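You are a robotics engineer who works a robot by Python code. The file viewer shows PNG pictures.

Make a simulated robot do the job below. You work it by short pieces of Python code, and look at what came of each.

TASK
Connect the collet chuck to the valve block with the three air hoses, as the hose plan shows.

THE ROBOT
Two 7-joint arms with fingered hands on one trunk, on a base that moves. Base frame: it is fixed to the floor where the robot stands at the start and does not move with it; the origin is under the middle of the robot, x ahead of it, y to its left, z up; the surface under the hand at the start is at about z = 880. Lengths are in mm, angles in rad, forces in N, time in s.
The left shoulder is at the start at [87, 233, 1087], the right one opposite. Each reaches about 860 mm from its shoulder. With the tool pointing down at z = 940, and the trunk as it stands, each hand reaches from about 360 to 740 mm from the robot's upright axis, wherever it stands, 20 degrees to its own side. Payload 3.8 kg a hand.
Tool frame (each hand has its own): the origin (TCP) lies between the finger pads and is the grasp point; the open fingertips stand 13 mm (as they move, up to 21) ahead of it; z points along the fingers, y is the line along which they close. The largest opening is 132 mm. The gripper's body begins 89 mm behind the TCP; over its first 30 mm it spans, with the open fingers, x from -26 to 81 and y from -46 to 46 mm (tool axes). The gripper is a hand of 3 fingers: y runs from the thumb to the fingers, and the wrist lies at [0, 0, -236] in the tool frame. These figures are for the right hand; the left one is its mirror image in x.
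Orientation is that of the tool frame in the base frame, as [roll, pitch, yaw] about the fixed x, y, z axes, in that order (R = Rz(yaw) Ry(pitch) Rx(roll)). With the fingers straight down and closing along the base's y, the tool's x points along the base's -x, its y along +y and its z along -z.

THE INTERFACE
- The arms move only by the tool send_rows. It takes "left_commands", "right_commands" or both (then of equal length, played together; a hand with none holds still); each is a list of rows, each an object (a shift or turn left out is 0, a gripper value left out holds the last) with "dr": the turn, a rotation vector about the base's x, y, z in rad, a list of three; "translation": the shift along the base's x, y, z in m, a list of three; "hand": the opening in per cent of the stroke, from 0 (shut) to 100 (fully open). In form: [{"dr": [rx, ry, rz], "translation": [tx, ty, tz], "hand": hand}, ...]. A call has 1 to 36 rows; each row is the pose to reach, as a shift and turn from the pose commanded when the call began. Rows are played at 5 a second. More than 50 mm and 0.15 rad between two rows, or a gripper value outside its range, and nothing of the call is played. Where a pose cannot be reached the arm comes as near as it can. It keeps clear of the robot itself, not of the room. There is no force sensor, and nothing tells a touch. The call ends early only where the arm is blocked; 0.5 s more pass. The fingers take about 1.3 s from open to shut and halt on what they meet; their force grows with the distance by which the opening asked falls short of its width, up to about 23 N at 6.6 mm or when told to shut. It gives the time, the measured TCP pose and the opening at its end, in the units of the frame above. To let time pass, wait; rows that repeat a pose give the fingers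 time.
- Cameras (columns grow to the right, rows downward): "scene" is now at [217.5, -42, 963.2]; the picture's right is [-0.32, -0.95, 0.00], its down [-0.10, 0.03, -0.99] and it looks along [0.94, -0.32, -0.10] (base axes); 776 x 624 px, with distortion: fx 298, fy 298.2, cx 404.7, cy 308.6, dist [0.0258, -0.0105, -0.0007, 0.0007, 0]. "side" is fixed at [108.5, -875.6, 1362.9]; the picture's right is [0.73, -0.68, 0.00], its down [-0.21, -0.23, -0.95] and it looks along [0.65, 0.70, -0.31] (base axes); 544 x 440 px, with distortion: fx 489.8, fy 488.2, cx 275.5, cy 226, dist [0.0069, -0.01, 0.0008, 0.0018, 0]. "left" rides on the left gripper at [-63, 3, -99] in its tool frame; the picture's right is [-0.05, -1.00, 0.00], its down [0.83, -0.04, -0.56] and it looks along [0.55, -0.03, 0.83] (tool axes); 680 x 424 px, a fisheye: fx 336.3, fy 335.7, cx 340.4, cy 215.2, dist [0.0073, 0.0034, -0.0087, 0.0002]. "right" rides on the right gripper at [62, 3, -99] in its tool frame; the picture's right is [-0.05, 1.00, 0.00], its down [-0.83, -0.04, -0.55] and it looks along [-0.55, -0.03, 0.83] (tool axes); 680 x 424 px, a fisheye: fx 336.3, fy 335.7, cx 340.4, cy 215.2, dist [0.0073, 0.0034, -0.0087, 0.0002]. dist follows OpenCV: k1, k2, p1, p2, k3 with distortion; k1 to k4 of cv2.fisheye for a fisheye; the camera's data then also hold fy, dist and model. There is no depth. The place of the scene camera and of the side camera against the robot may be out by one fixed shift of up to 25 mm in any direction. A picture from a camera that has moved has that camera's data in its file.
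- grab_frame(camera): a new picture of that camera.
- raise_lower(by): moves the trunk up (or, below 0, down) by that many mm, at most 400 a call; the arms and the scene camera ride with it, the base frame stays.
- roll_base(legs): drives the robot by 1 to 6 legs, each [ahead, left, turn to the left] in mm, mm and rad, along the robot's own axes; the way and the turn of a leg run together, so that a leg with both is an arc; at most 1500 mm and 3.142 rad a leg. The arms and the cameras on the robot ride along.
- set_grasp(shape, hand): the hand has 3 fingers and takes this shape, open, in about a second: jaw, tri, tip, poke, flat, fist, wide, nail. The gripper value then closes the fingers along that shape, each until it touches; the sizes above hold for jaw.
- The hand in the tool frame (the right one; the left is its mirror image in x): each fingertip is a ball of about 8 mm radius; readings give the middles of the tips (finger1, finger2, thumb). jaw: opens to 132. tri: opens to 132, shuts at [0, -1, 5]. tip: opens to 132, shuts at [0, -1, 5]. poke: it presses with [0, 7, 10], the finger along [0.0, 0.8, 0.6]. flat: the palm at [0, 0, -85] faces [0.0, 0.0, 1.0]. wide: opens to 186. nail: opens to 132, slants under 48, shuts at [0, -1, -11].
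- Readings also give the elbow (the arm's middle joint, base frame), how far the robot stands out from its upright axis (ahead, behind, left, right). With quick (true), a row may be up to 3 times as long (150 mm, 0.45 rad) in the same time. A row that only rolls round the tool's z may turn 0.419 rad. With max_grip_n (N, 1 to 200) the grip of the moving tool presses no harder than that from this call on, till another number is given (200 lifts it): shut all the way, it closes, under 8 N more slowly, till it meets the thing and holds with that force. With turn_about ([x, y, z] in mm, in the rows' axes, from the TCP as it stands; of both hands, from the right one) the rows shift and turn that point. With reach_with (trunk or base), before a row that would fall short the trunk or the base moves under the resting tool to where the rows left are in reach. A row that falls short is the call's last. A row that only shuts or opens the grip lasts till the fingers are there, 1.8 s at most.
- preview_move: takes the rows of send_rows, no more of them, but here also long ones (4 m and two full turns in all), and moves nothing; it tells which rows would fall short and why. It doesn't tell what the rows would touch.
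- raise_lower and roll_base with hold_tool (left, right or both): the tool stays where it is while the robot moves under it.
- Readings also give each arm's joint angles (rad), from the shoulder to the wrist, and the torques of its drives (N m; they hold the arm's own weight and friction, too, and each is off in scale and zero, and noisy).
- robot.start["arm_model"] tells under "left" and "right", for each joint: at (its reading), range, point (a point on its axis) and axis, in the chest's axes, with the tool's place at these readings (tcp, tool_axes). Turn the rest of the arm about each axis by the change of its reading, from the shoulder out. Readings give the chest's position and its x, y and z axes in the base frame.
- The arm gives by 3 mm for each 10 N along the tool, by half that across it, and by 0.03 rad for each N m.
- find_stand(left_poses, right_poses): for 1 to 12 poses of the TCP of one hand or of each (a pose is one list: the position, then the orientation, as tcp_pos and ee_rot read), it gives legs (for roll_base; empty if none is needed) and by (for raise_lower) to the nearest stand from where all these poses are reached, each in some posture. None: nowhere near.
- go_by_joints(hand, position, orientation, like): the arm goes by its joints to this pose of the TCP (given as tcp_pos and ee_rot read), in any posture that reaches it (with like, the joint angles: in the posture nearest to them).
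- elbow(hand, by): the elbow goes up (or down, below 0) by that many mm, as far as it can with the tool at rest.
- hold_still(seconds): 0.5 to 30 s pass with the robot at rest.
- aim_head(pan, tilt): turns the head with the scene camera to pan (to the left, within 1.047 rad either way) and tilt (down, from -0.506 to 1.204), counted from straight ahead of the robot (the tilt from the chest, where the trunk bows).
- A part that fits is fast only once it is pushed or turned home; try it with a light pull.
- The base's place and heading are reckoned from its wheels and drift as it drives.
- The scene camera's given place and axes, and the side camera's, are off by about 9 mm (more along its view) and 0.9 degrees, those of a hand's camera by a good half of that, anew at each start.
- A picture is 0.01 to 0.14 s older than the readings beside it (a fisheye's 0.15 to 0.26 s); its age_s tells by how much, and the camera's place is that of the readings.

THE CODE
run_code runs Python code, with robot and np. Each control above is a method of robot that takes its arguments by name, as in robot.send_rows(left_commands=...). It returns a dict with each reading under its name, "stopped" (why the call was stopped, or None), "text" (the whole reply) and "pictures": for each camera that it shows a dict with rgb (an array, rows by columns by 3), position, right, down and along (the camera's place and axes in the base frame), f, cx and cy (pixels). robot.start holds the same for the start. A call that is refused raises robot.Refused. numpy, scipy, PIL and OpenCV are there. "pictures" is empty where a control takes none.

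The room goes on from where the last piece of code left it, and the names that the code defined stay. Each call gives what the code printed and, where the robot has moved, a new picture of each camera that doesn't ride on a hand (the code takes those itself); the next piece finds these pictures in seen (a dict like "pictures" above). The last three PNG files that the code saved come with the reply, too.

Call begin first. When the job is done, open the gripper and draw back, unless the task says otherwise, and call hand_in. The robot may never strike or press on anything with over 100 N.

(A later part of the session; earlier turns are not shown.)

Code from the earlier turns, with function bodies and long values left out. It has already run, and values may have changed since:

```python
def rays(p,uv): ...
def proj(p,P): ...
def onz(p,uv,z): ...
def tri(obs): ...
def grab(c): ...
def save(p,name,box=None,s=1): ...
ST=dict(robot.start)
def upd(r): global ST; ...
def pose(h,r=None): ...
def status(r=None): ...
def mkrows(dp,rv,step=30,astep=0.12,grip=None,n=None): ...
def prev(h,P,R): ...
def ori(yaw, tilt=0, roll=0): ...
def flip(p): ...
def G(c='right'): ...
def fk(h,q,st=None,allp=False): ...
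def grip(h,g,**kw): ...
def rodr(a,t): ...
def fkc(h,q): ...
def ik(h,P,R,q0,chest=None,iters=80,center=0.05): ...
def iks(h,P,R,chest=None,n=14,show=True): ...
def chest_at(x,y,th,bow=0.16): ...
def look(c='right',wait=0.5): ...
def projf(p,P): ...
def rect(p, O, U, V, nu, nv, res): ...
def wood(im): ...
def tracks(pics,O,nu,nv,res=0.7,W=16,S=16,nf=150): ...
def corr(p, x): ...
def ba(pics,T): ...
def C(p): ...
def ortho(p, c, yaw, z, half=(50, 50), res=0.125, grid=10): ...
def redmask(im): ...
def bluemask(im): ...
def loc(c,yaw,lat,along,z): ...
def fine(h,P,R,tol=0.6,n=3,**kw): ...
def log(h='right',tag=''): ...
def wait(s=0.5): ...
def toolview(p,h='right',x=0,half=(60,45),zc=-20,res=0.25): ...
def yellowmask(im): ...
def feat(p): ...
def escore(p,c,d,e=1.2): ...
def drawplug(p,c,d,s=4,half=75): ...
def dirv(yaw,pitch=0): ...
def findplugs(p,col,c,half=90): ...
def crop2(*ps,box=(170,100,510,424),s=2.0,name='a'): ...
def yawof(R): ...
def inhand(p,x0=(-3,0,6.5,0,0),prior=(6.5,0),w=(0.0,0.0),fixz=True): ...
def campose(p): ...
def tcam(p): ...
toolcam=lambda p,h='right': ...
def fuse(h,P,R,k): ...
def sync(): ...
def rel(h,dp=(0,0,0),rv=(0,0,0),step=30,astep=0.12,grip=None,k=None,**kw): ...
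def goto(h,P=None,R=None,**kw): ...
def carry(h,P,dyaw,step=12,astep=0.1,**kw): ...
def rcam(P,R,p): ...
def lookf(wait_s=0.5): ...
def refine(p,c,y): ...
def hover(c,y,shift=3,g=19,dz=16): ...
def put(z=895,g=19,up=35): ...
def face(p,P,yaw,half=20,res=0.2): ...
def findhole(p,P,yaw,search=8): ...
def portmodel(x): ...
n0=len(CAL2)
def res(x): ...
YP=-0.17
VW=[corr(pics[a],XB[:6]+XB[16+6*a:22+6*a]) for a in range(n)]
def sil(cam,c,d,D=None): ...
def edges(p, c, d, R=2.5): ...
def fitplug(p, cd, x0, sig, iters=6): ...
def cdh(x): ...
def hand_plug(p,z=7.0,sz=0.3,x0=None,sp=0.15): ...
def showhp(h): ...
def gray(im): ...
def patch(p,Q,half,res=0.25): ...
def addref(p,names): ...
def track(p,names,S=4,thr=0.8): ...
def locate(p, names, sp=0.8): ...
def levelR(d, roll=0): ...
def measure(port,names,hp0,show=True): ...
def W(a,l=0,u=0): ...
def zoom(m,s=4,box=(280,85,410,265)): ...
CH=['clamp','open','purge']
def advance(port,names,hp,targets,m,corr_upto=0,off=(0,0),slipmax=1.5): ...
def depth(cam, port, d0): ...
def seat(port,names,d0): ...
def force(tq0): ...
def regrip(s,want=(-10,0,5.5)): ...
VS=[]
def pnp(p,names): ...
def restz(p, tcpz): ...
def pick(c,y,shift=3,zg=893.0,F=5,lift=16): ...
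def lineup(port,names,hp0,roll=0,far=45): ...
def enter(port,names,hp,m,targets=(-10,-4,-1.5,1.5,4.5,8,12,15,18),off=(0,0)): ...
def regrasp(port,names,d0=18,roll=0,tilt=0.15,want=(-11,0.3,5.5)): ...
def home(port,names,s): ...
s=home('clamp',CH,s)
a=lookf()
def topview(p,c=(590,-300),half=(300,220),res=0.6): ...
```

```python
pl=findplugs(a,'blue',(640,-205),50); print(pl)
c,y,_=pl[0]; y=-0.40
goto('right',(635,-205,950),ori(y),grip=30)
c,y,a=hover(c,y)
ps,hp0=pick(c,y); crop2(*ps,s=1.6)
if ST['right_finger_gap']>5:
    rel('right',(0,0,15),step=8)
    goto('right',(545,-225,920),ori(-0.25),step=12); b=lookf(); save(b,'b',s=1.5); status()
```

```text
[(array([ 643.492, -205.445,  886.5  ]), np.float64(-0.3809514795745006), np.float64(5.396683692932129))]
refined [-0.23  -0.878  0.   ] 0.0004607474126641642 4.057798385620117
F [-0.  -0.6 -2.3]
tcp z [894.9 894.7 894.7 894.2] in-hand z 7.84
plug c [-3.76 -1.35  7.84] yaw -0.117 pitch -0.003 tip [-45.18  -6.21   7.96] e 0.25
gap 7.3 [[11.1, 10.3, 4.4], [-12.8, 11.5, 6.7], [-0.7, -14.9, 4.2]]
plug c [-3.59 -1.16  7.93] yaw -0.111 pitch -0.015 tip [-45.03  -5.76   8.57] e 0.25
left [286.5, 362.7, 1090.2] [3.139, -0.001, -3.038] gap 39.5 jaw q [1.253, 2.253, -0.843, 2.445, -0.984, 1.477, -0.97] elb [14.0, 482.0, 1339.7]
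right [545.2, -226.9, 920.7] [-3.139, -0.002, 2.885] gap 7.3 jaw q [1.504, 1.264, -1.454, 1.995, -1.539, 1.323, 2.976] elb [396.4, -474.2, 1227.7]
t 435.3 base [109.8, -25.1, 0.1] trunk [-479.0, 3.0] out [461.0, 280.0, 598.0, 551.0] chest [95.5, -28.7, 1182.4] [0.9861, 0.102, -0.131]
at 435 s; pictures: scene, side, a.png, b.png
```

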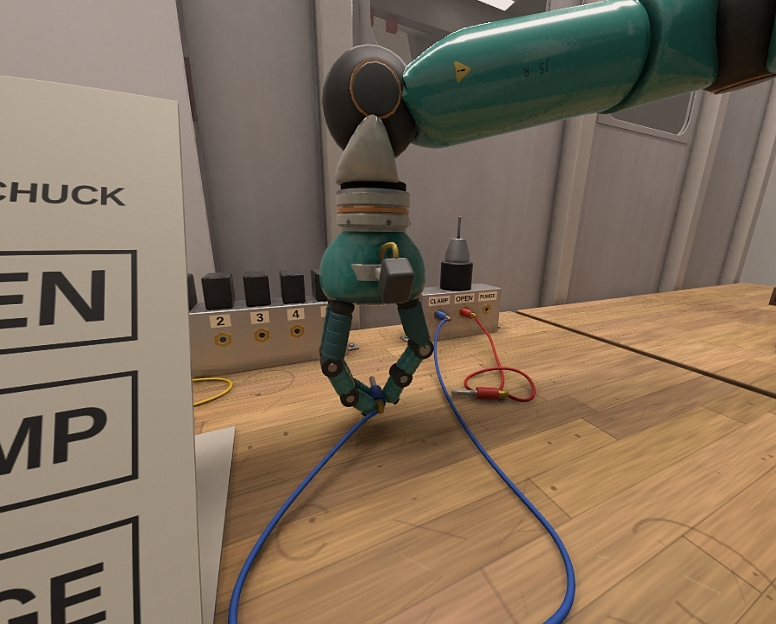

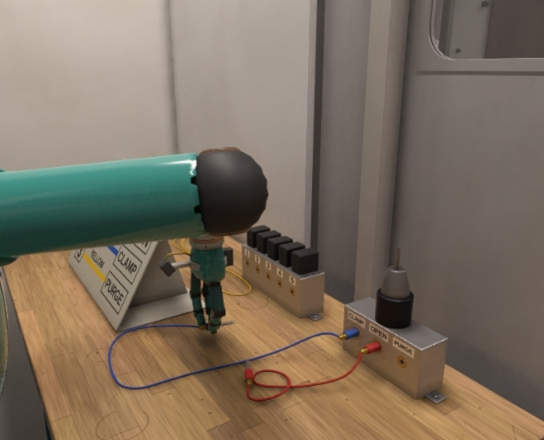

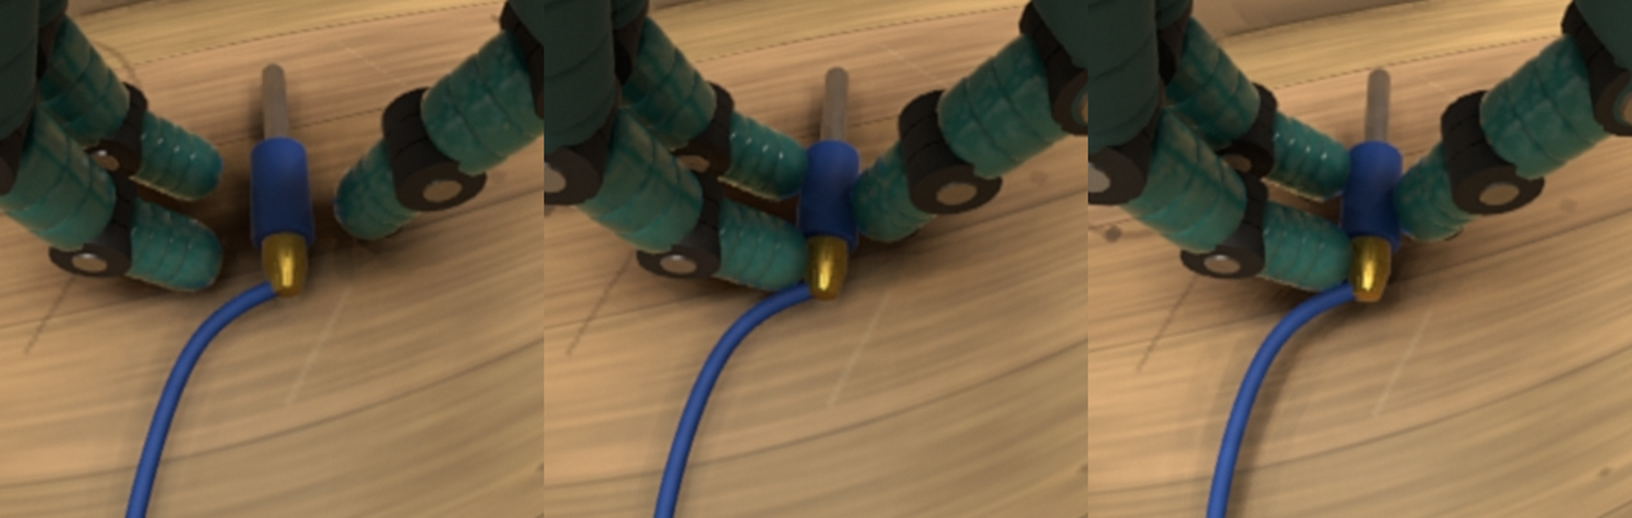

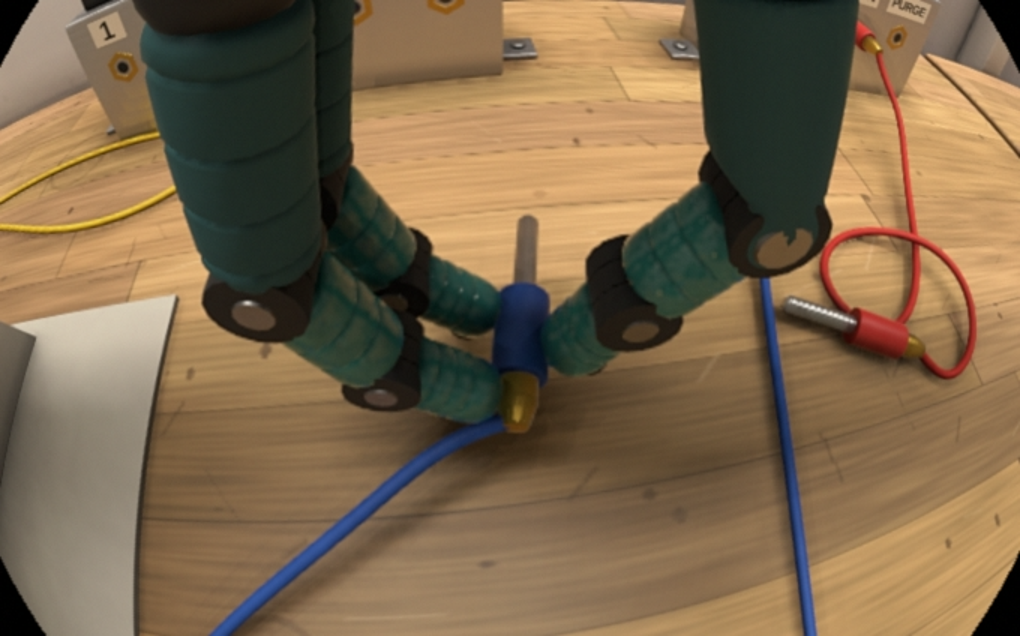

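```python
goto('right',(540,-222,912),ori(0.12),step=8); put()
goto('right',(660,-190,980),ori(0.4,0.1),grip=60)
a=lookf(); save(ortho(a,(700,-80),0,882,(100,90),0.25,20),'a'); save(a,'b',s=1.5)
print('coil4 top corners',tri([(VS[1],np.array((619,143))/1.5),(VW[n0+10],np.array((915,213))/2)]),tri([(VS[1],np.array((700,165))/1.5),(VW[n0+10],np.array((932,257))/2)]))
print('block top corner',tri([(VS[0],np.array((710,130))/1.5),(VW[n0+10],np.array((990,546))/2)]))
```

```text
coil4 top corners (array([ 745.724, -192.048, 1008.283]), [array([ 0.015, -0.088]), array([-0.044,  0.057])]) (array([ 735.359, -218.541, 1009.9  ]), [array([-0.845,  5.414]), array([ 2.72 , -3.653])])
block top corner (array([ 724.314, -276.285,  967.138]), [array([-0.26 , -0.504]), array([-0.372,  0.528])])
at 443 s; pictures: scene, side, a.png, b.png
```

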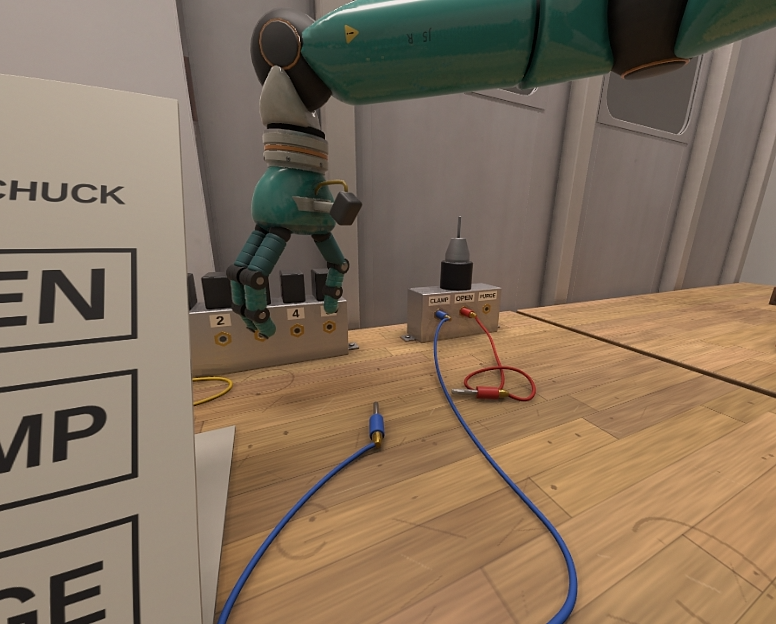

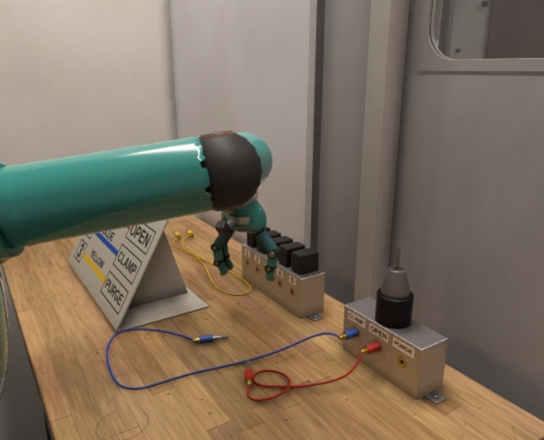

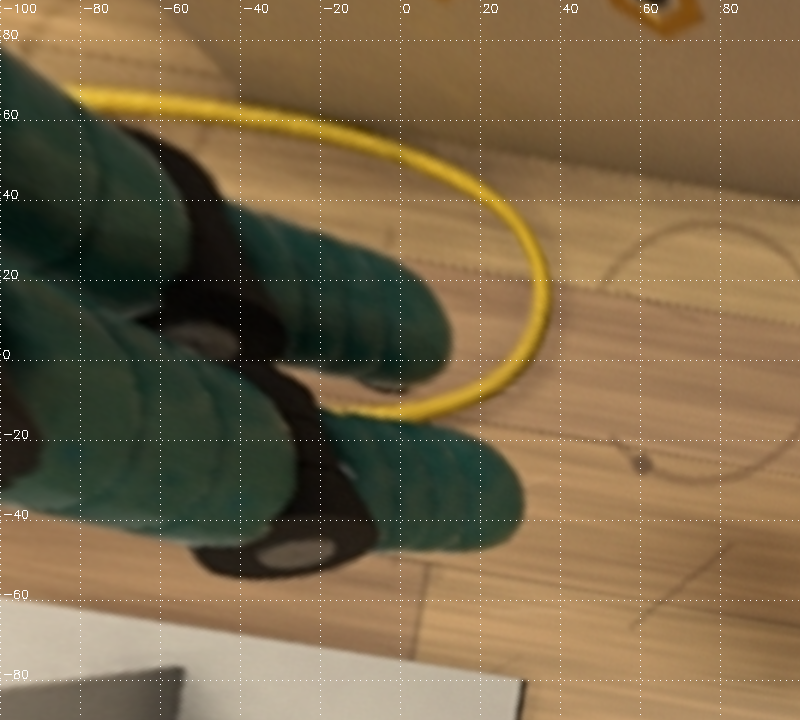

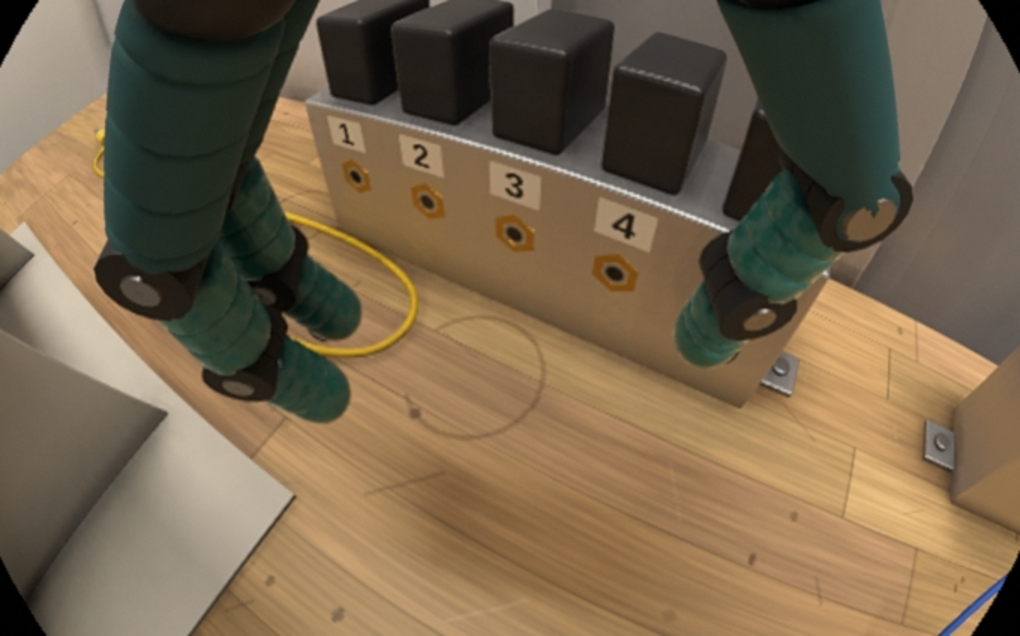

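```python
R=ori(-0.17,0.05,0.0)
goto('right',(690,-150,950),R,grip=22,step=15)
goto('right',(709,-114.5,912),R,step=8); a=lookf()
tq=np.array(ST['right_joint torques'])
goto('right',(709,-114.5,893),None,step=2,k=0); b=lookf(); print(force(tq),pose('right')[0])
grip('right',0,max_grip_n=10); wait(0.8); c_=lookf(); log()
rel('right',W(-3,0,20),step=4); d=lookf(); log()
crop2(a,b,c_,d,s=1.25); status()
```

```text
[ 0.235 -0.35  -3.383] [ 709.4 -114.1  895.4]
 452.1 [709.3, -115.0, 895.3] [3.141, 0.056, 2.974] gap 0.0 [[11.9, 5.4, 5.4], [-11.9, 2.7, 5.5], [0.1, -4.1, 4.9]] ch [96.1, -28.5, 1182.3] tq [11.32, 3.66, 4.44, -0.33, -0.08, -0.15, 0.04]
 454.2 [706.1, -114.6, 913.2] [3.141, 0.056, 2.974] gap 0.0 [[11.7, 2.3, 4.0], [-12.5, 1.2, 5.5], [0.3, 0.3, 4.3]] ch [96.6, -28.4, 1182.3] tq [12.73, 4.5, 5.56, -0.73, -0.01, -0.03, -0.02]
left [286.5, 362.8, 1090.3] [3.139, 0.001, -3.038] gap 39.5 jaw q [1.257, 2.257, -0.843, 2.445, -0.981, 1.477, -0.972] elb [13.0, 481.7, 1339.8]
right [706.1, -114.6, 913.2] [3.141, 0.056, 2.974] gap 0.0 jaw q [1.606, 0.705, -1.456, 1.152, -1.515, 1.37, 2.618] elb [479.4, -318.8, 1195.2]
t 454.2 base [109.8, -25.1, 0.1] trunk [-479.0, 3.0] out [625.0, 280.0, 597.0, 402.0] chest [96.6, -28.4, 1182.3] [0.9857, 0.1019, -0.1339]
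at 454 s; pictures: scene, side, a.png
```

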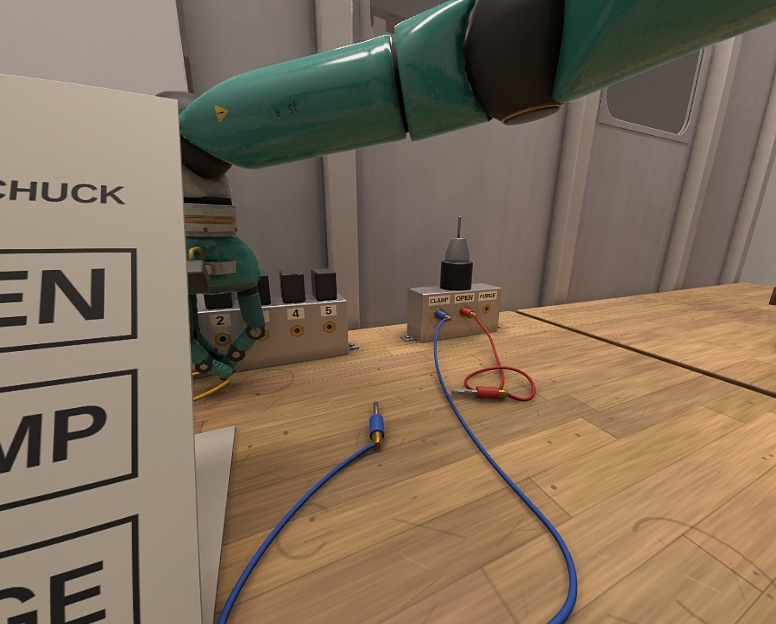

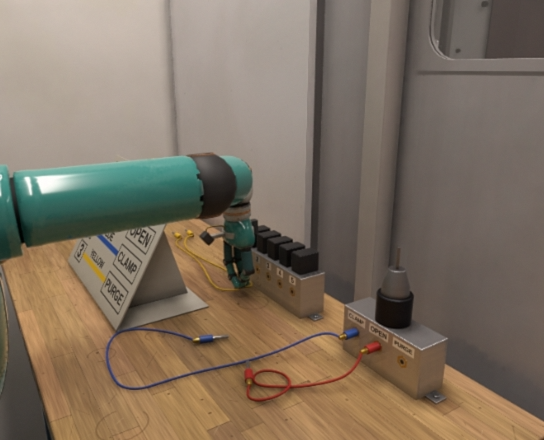

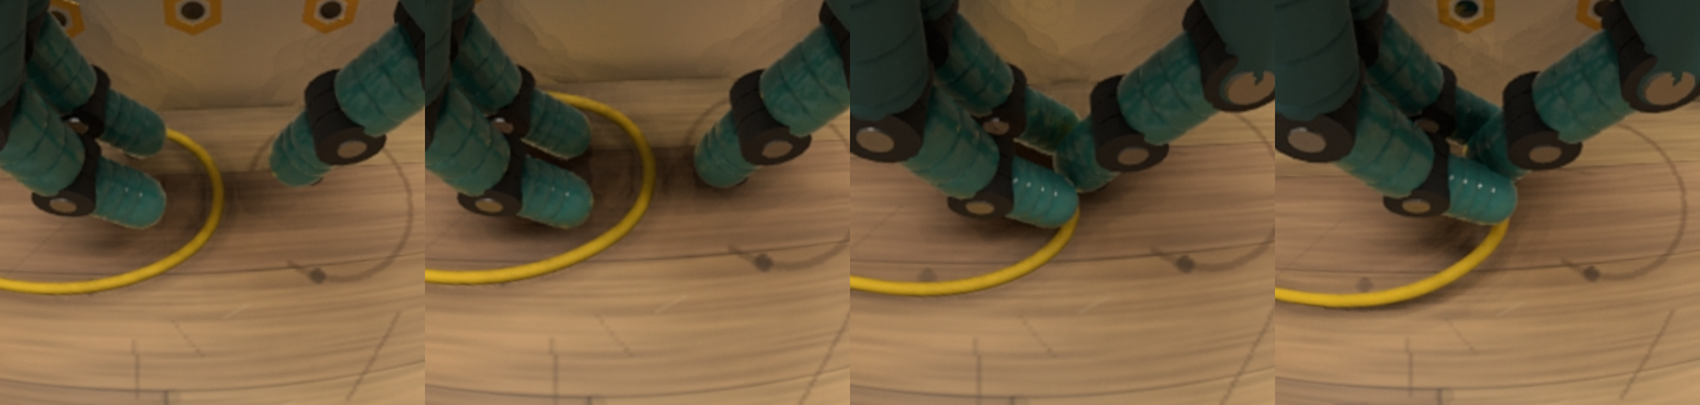

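```python
save(seen['scene'],'a',(170,320,300,420),7); save(np.hstack([c_['rgb'][150:400,150:450],d['rgb'][150:400,150:450]]),'b',s=2.6)
```

```text
at 454 s; pictures: a.png, b.png
```

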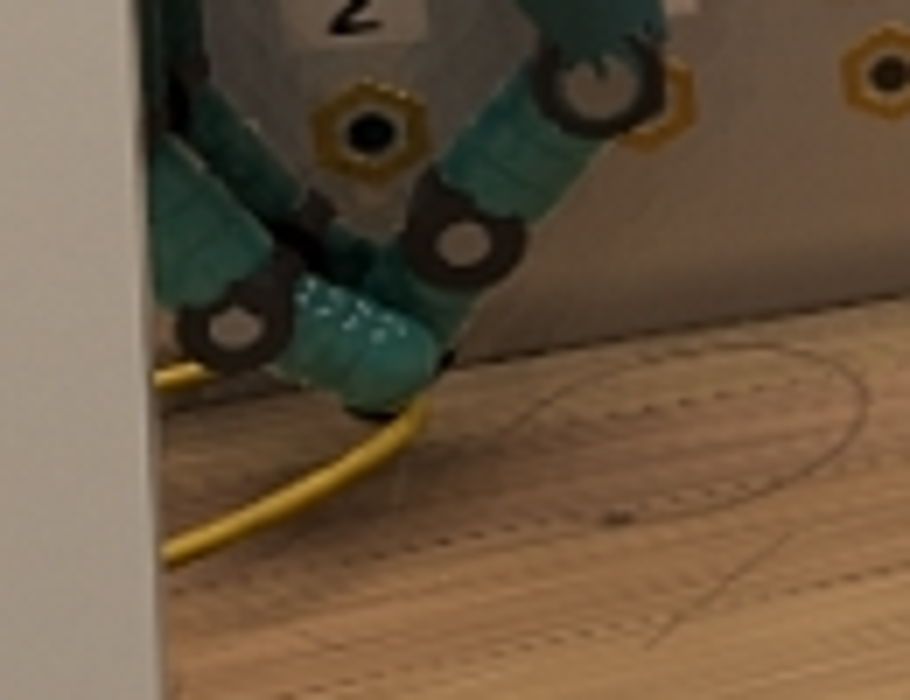

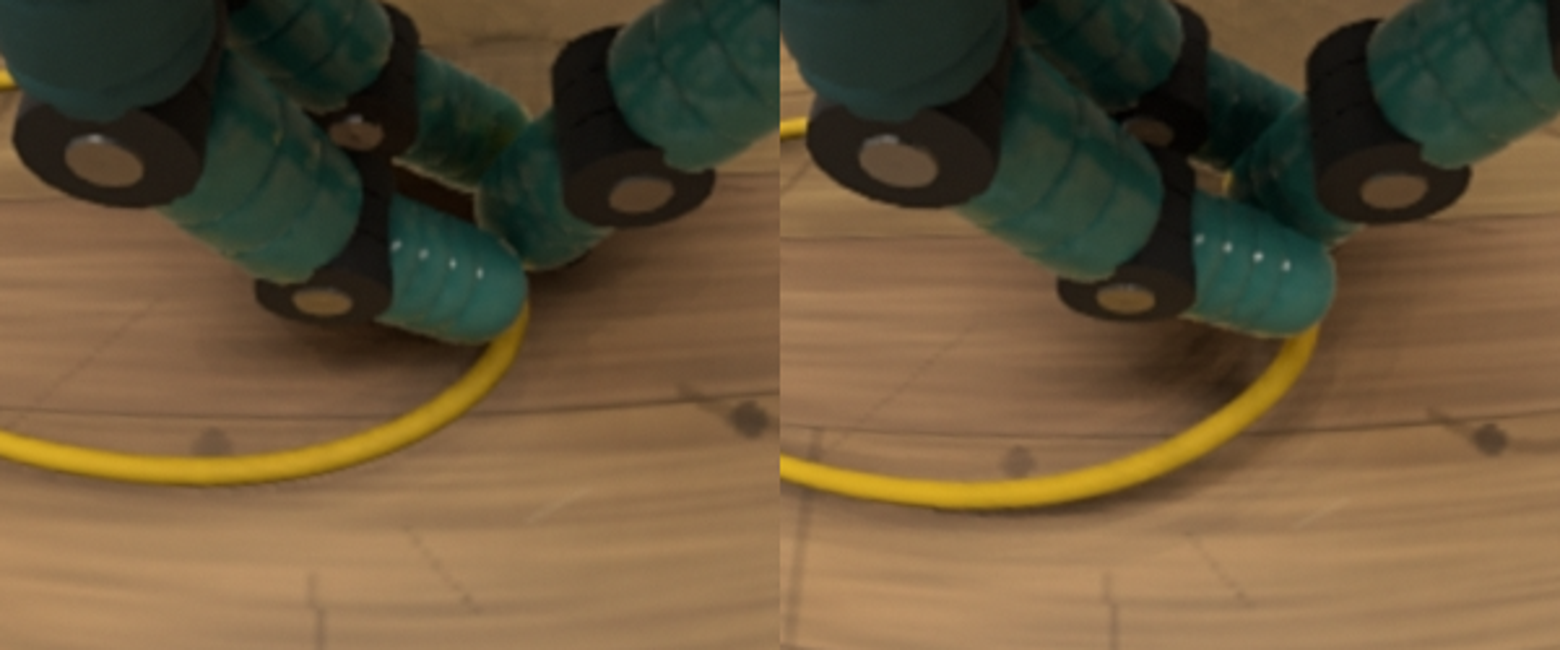

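```python
goto('right',(690,-170,918),None,step=5); a=lookf()
goto('right',(650,-300,930),None,step=7); b=lookf(); log()
crop2(a,b,box=(0,100,500,424),s=1.6)
```

```text
462.4 [648.7, -301.0, 931.4] [3.141, 0.056, 2.974] gap 0.0 [[11.7, 2.3, 4.0], [-12.5, 1.2, 5.5], [0.3, 0.3, 4.3]] ch [96.8, -28.4, 1182.2] tq [10.11, 4.6, 6.28, -0.75, 0.04, 0.01, 0.01]
at 462 s; pictures: scene, side, a.png
```

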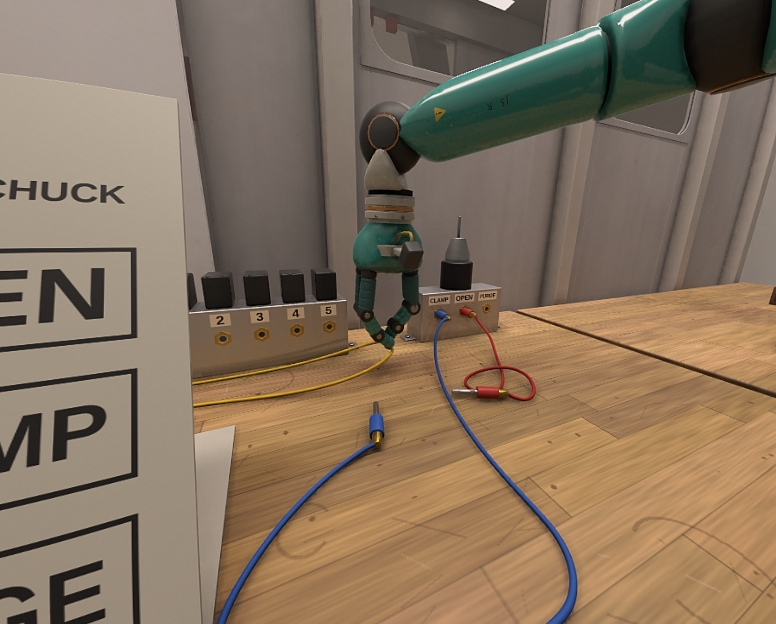

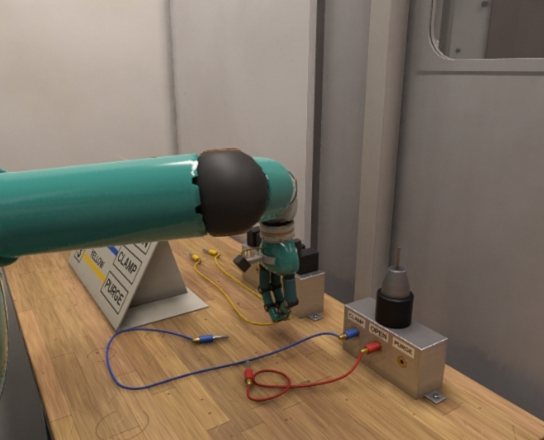

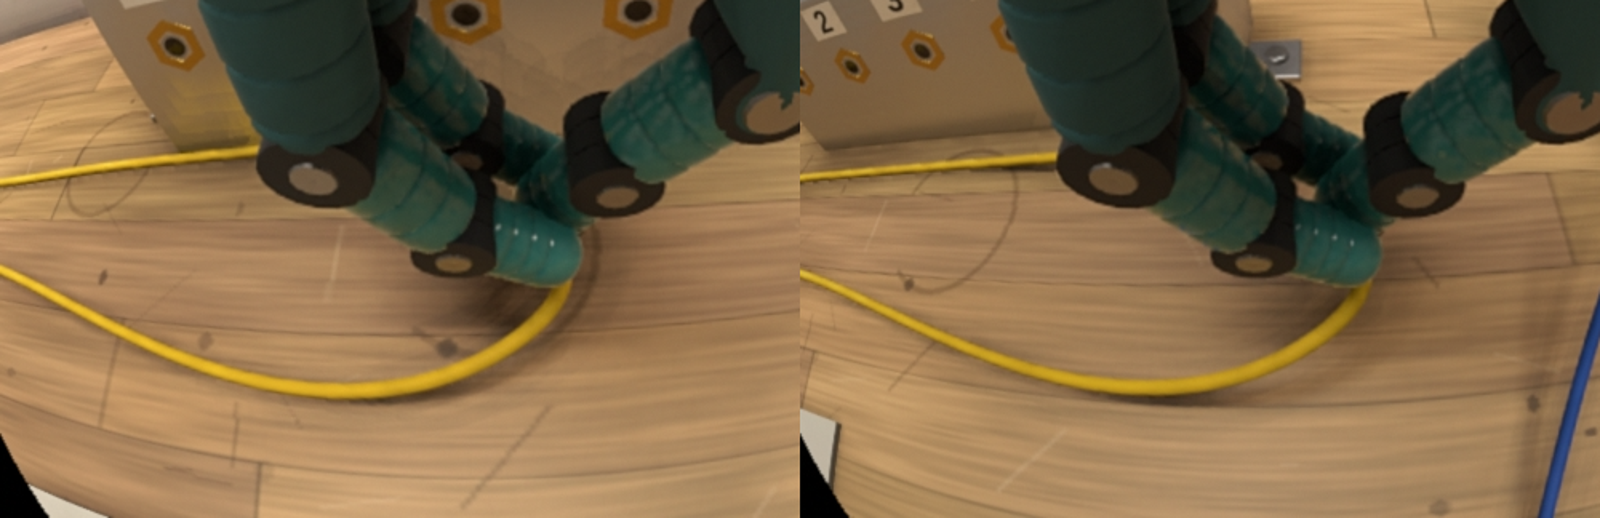

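```python
goto('right',(625,-335,965),None,step=7)
goto('right',(590,-440,970),None,step=7); wait(); d1=grab('side')
goto('right',(570,-520,970),None,step=7); b=lookf(); d2=grab('side'); log()
save(np.hstack([d1['rgb'][220:360,160:340],d2['rgb'][220:360,160:340]]),'a',s=4); save(b,'b',s=1.3)
```

```text
471.7 [570.9, -519.6, 969.2] [3.141, 0.056, 2.974] gap 0.0 [[11.7, 2.3, 4.0], [-12.5, 1.2, 5.5], [0.3, 0.3, 4.3]] ch [96.8, -28.4, 1182.2] tq [6.08, 5.59, 6.03, -1.14, 0.02, -0.03, 0.0]
at 472 s; pictures: scene, side, a.png, b.png
```

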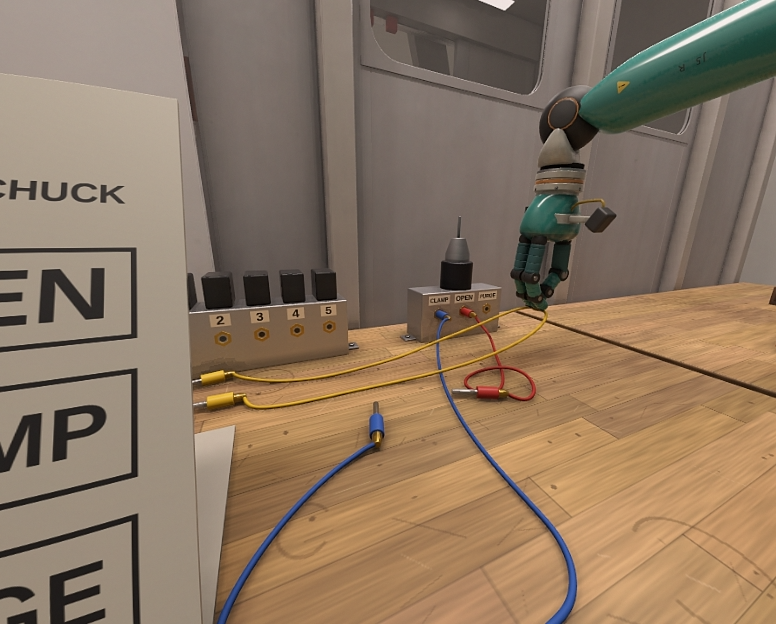

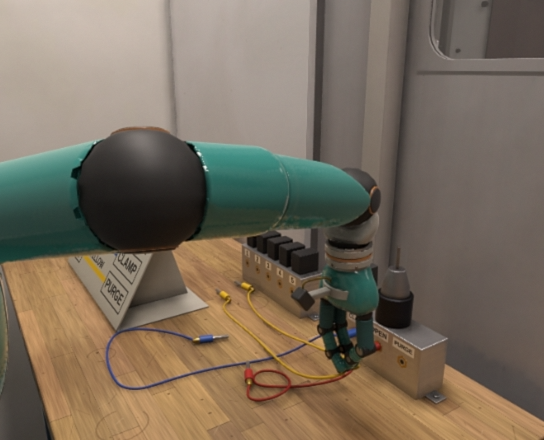

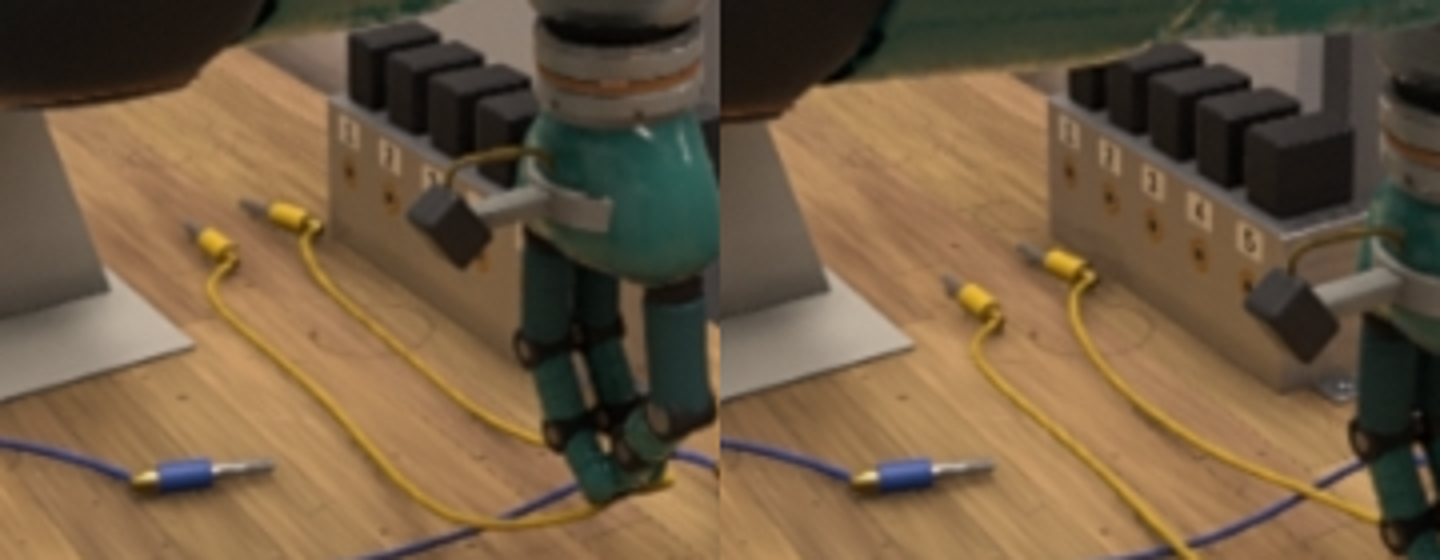

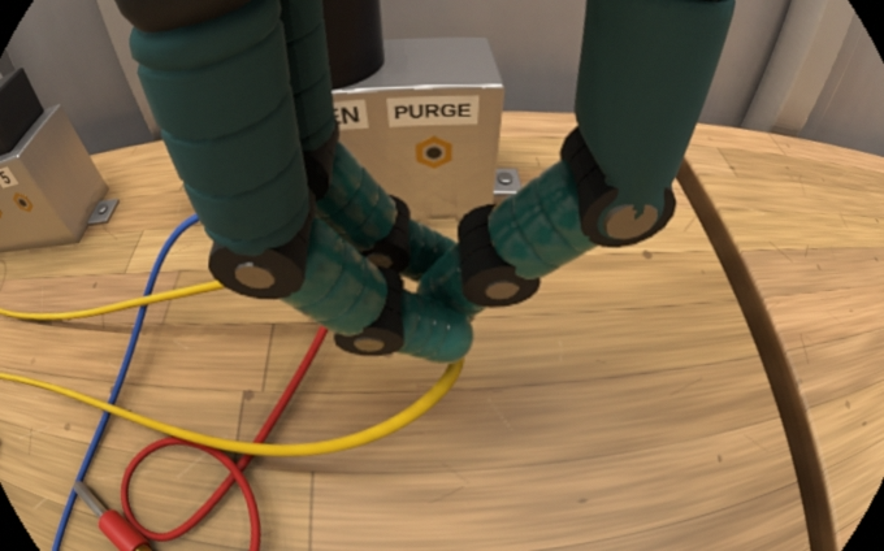

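```python
goto('right',(510,-625,960),None,step=7); b=lookf(); log(); save(b,'a',s=1.3)
```

```text
476.3 [509.5, -625.9, 959.1] [3.141, 0.056, 2.974] gap 0.0 [[11.7, 2.3, 4.0], [-12.5, 1.2, 5.5], [0.3, 0.3, 4.3]] ch [96.8, -28.3, 1182.2] tq [4.39, 7.2, 5.85, -1.67, 0.03, -0.04, 0.01]
at 476 s; pictures: scene, side, a.png
```

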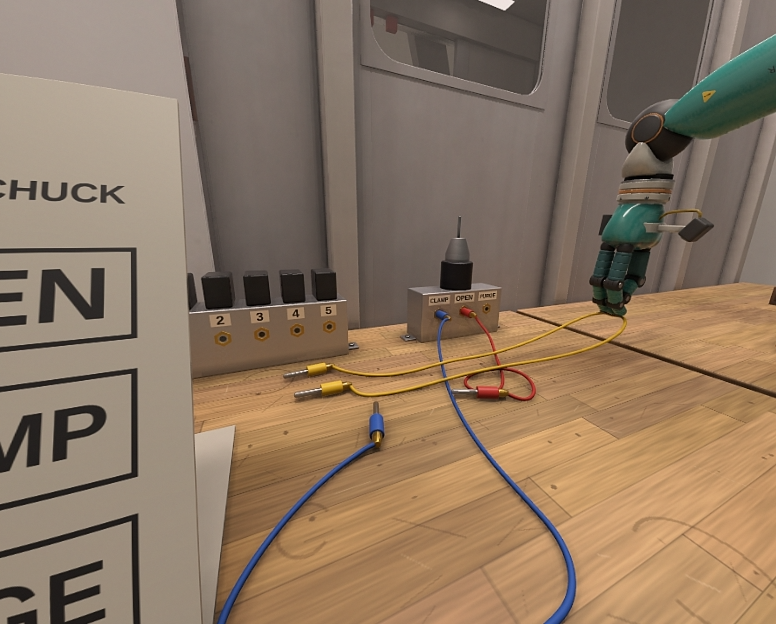

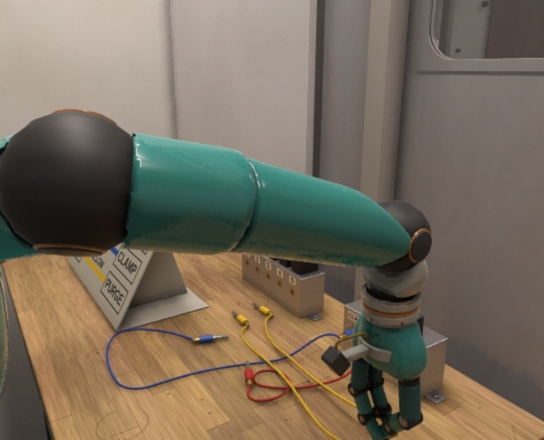

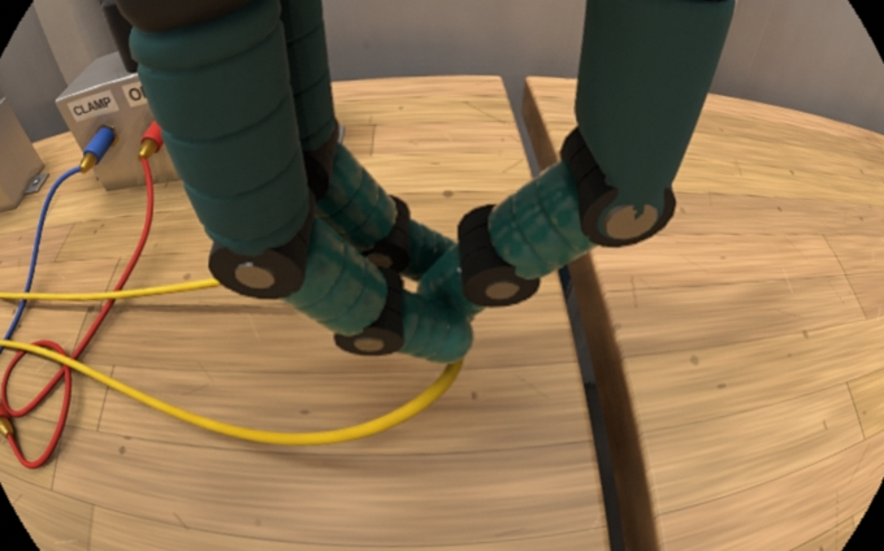

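```python
goto('right',(508,-628,900),None,step=7); grip('right',22); wait(); goto('right',(510,-625,980),None,step=15)
goto('right',(610,-330,990),ori(0.7),step=30); goto('right',(635,-265,960),ori(1.2),grip=70)
a=lookf(); save(a,'a',s=1.5); pl=findplugs(a,'yellow',(650,-220),70); print(pl)
save(ortho(a,(640,-220),0,886.5,(100,90),0.25,20),'b')
```

```text
[(array([ 687.223, -212.871,  886.5  ]), np.float64(1.5013618041952759), np.float64(4.219630718231201)), (array([ 628.958, -211.511,  886.5  ]), np.float64(1.3811877434645838), np.float64(4.287486553192139))]
at 486 s; pictures: scene, side, a.png, b.png
```

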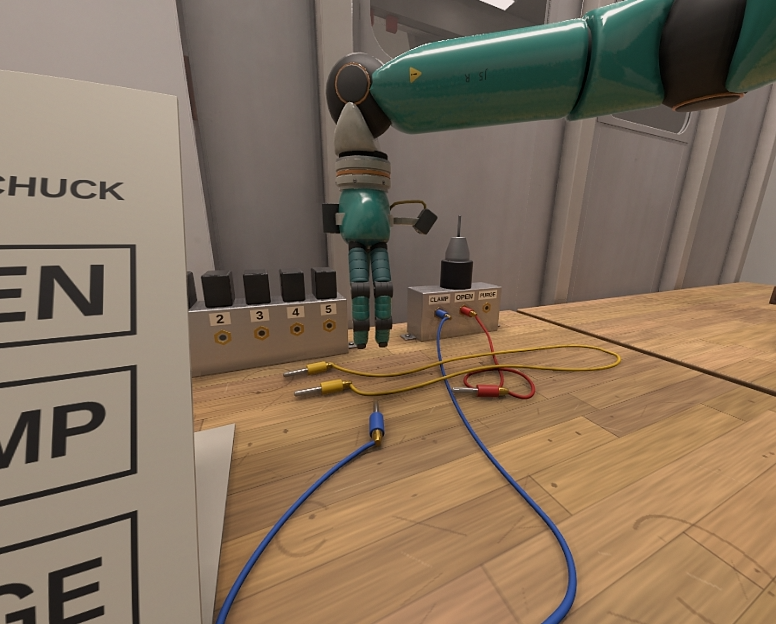

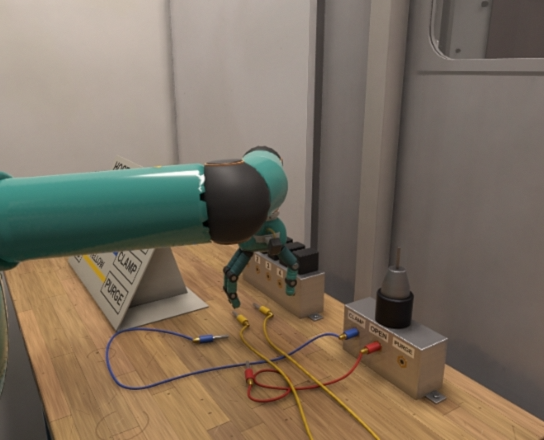

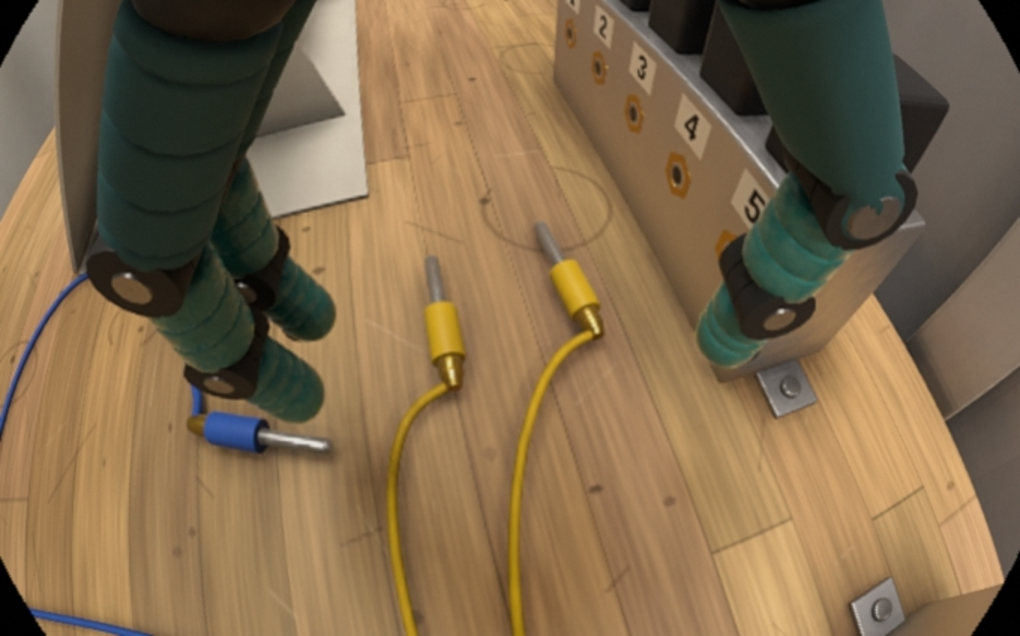

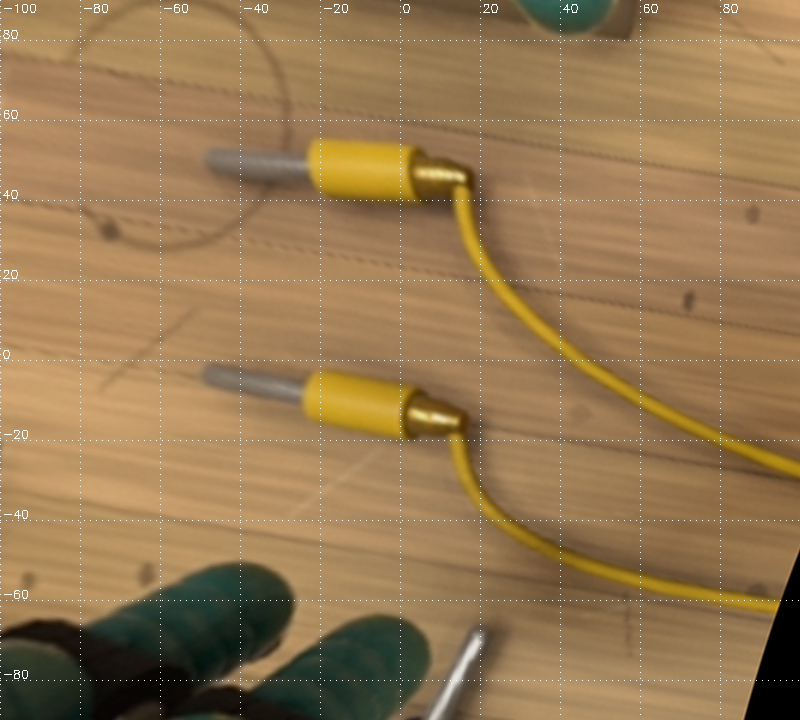

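```python
c,y,_=pl[1]
goto('right',(628,-220,935),ori(y),grip=19)
c,y,a=hover(c,y,shift=1.5,g=18)
ps,hp0=pick(c,y,shift=1.5); crop2(*ps,s=1.6); save(drawplug(hp0['q'],hp0['c'],hp0['d'],s=4),'b')
```

```text
refined [-0.364 -0.445  0.   ] -0.0004814188810806641 3.7029621601104736
F [ 0.1  0.4 -2.1]
tcp z [893.8 896.1 894.  896.5] in-hand z 8.05
plug c [-0.24  0.38  8.05] yaw -0.009 pitch -0.013 tip [-41.93  -0.     8.57] e 0.28
gap 6.5 [[11.8, 13.3, 6.2], [-11.4, 13.3, 6.2], [-1.0, -13.6, 5.0]]
plug c [-0.19  0.32  8.15] yaw -0.003 pitch -0.006 tip [-41.89   0.19   8.42] e 0.19
at 494 s; pictures: scene, side, a.png, b.png
```

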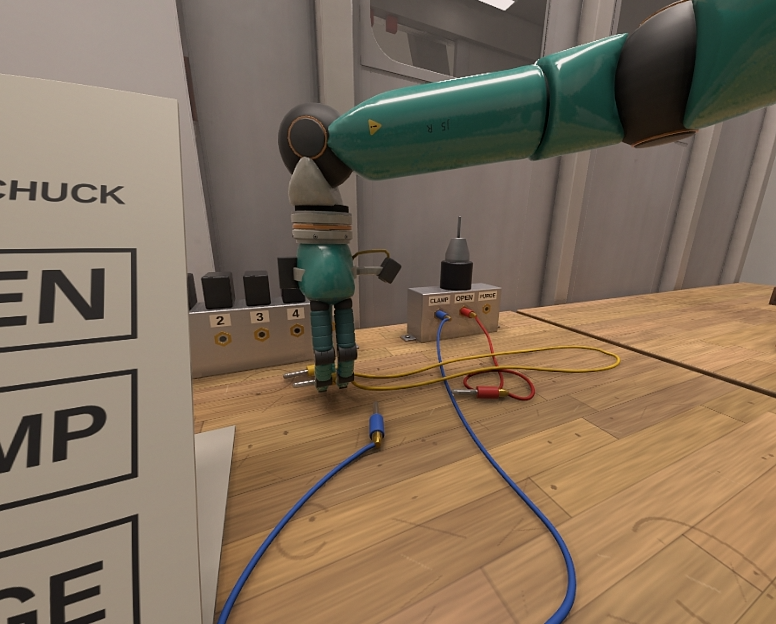

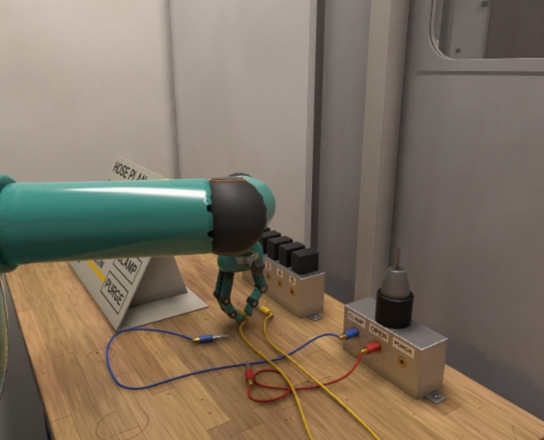

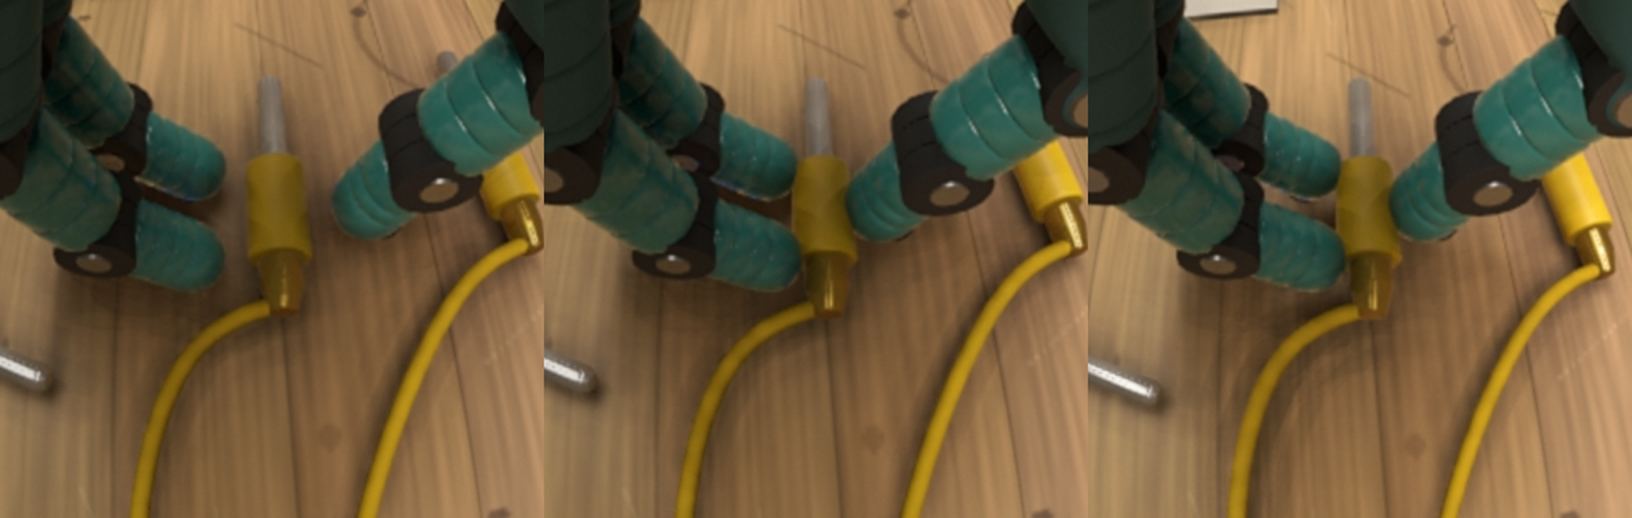

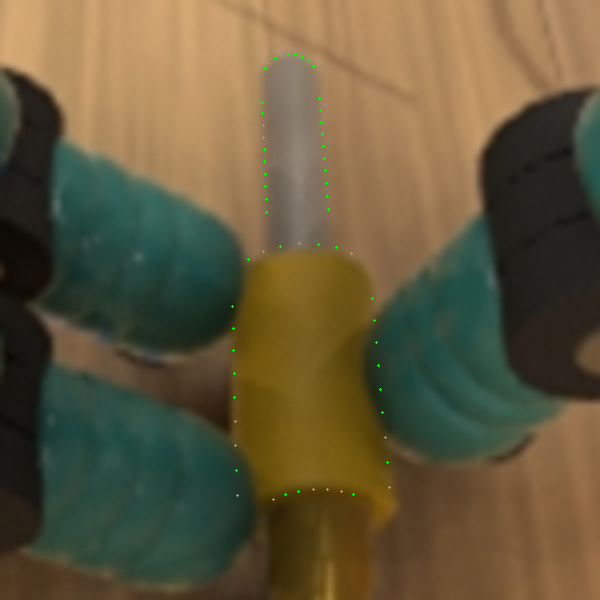

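```python
grip('right',0,max_grip_n=7)
rel('right',(0,0,55),step=8)
goto('right',(600,-380,1010),ori(1.0),step=12)
goto('right',(575,-520,990),ori(-0.17),step=12,astep=0.08); a=lookf(); h=hand_plug(a,8.0,0.1,hp0['x']); showhp(h); log()
save(a,'c',s=1.3)
if ST['right_finger_gap']>5: hp,m=lineup('purge',CH,h)
```

```text
plug c [ 0.02 -0.12  8.01] yaw 0.006 pitch -0.032 tip [-41.66   0.13   9.33] e 0.21
 504.3 [572.7, -519.7, 990.6] [3.134, 0.001, 2.978] gap 6.4 [[12.1, 12.4, 4.8], [-12.0, 12.3, 5.5], [0.0, -14.1, 5.7]] ch [95.7, -30.2, 1181.2] tq [6.73, 6.93, 6.13, -1.02, 0.08, -0.01, 0.0]
tip along/left/up [-44.85   1.88  -0.71] dir [ 0.003 -0.003] inhand [ 0.05 -0.1   8.14] [ 0.009 -0.036] [-41.62   0.29   9.65] gap 6.0 (6, 0.12, array([ 0.15,  0.12, -0.89]))
tip along/left/up [-20.09  -1.11  -0.21] dir [-0.004 -0.006] inhand [ 0.07 -0.03  8.24] [ 0.003 -0.041] [-41.59   0.09   9.93] gap 6.0 (7, 0.07, array([-0.01, -0.15,  0.14]))
at 508 s; pictures: scene, side, c.png, a.png, b.png
```

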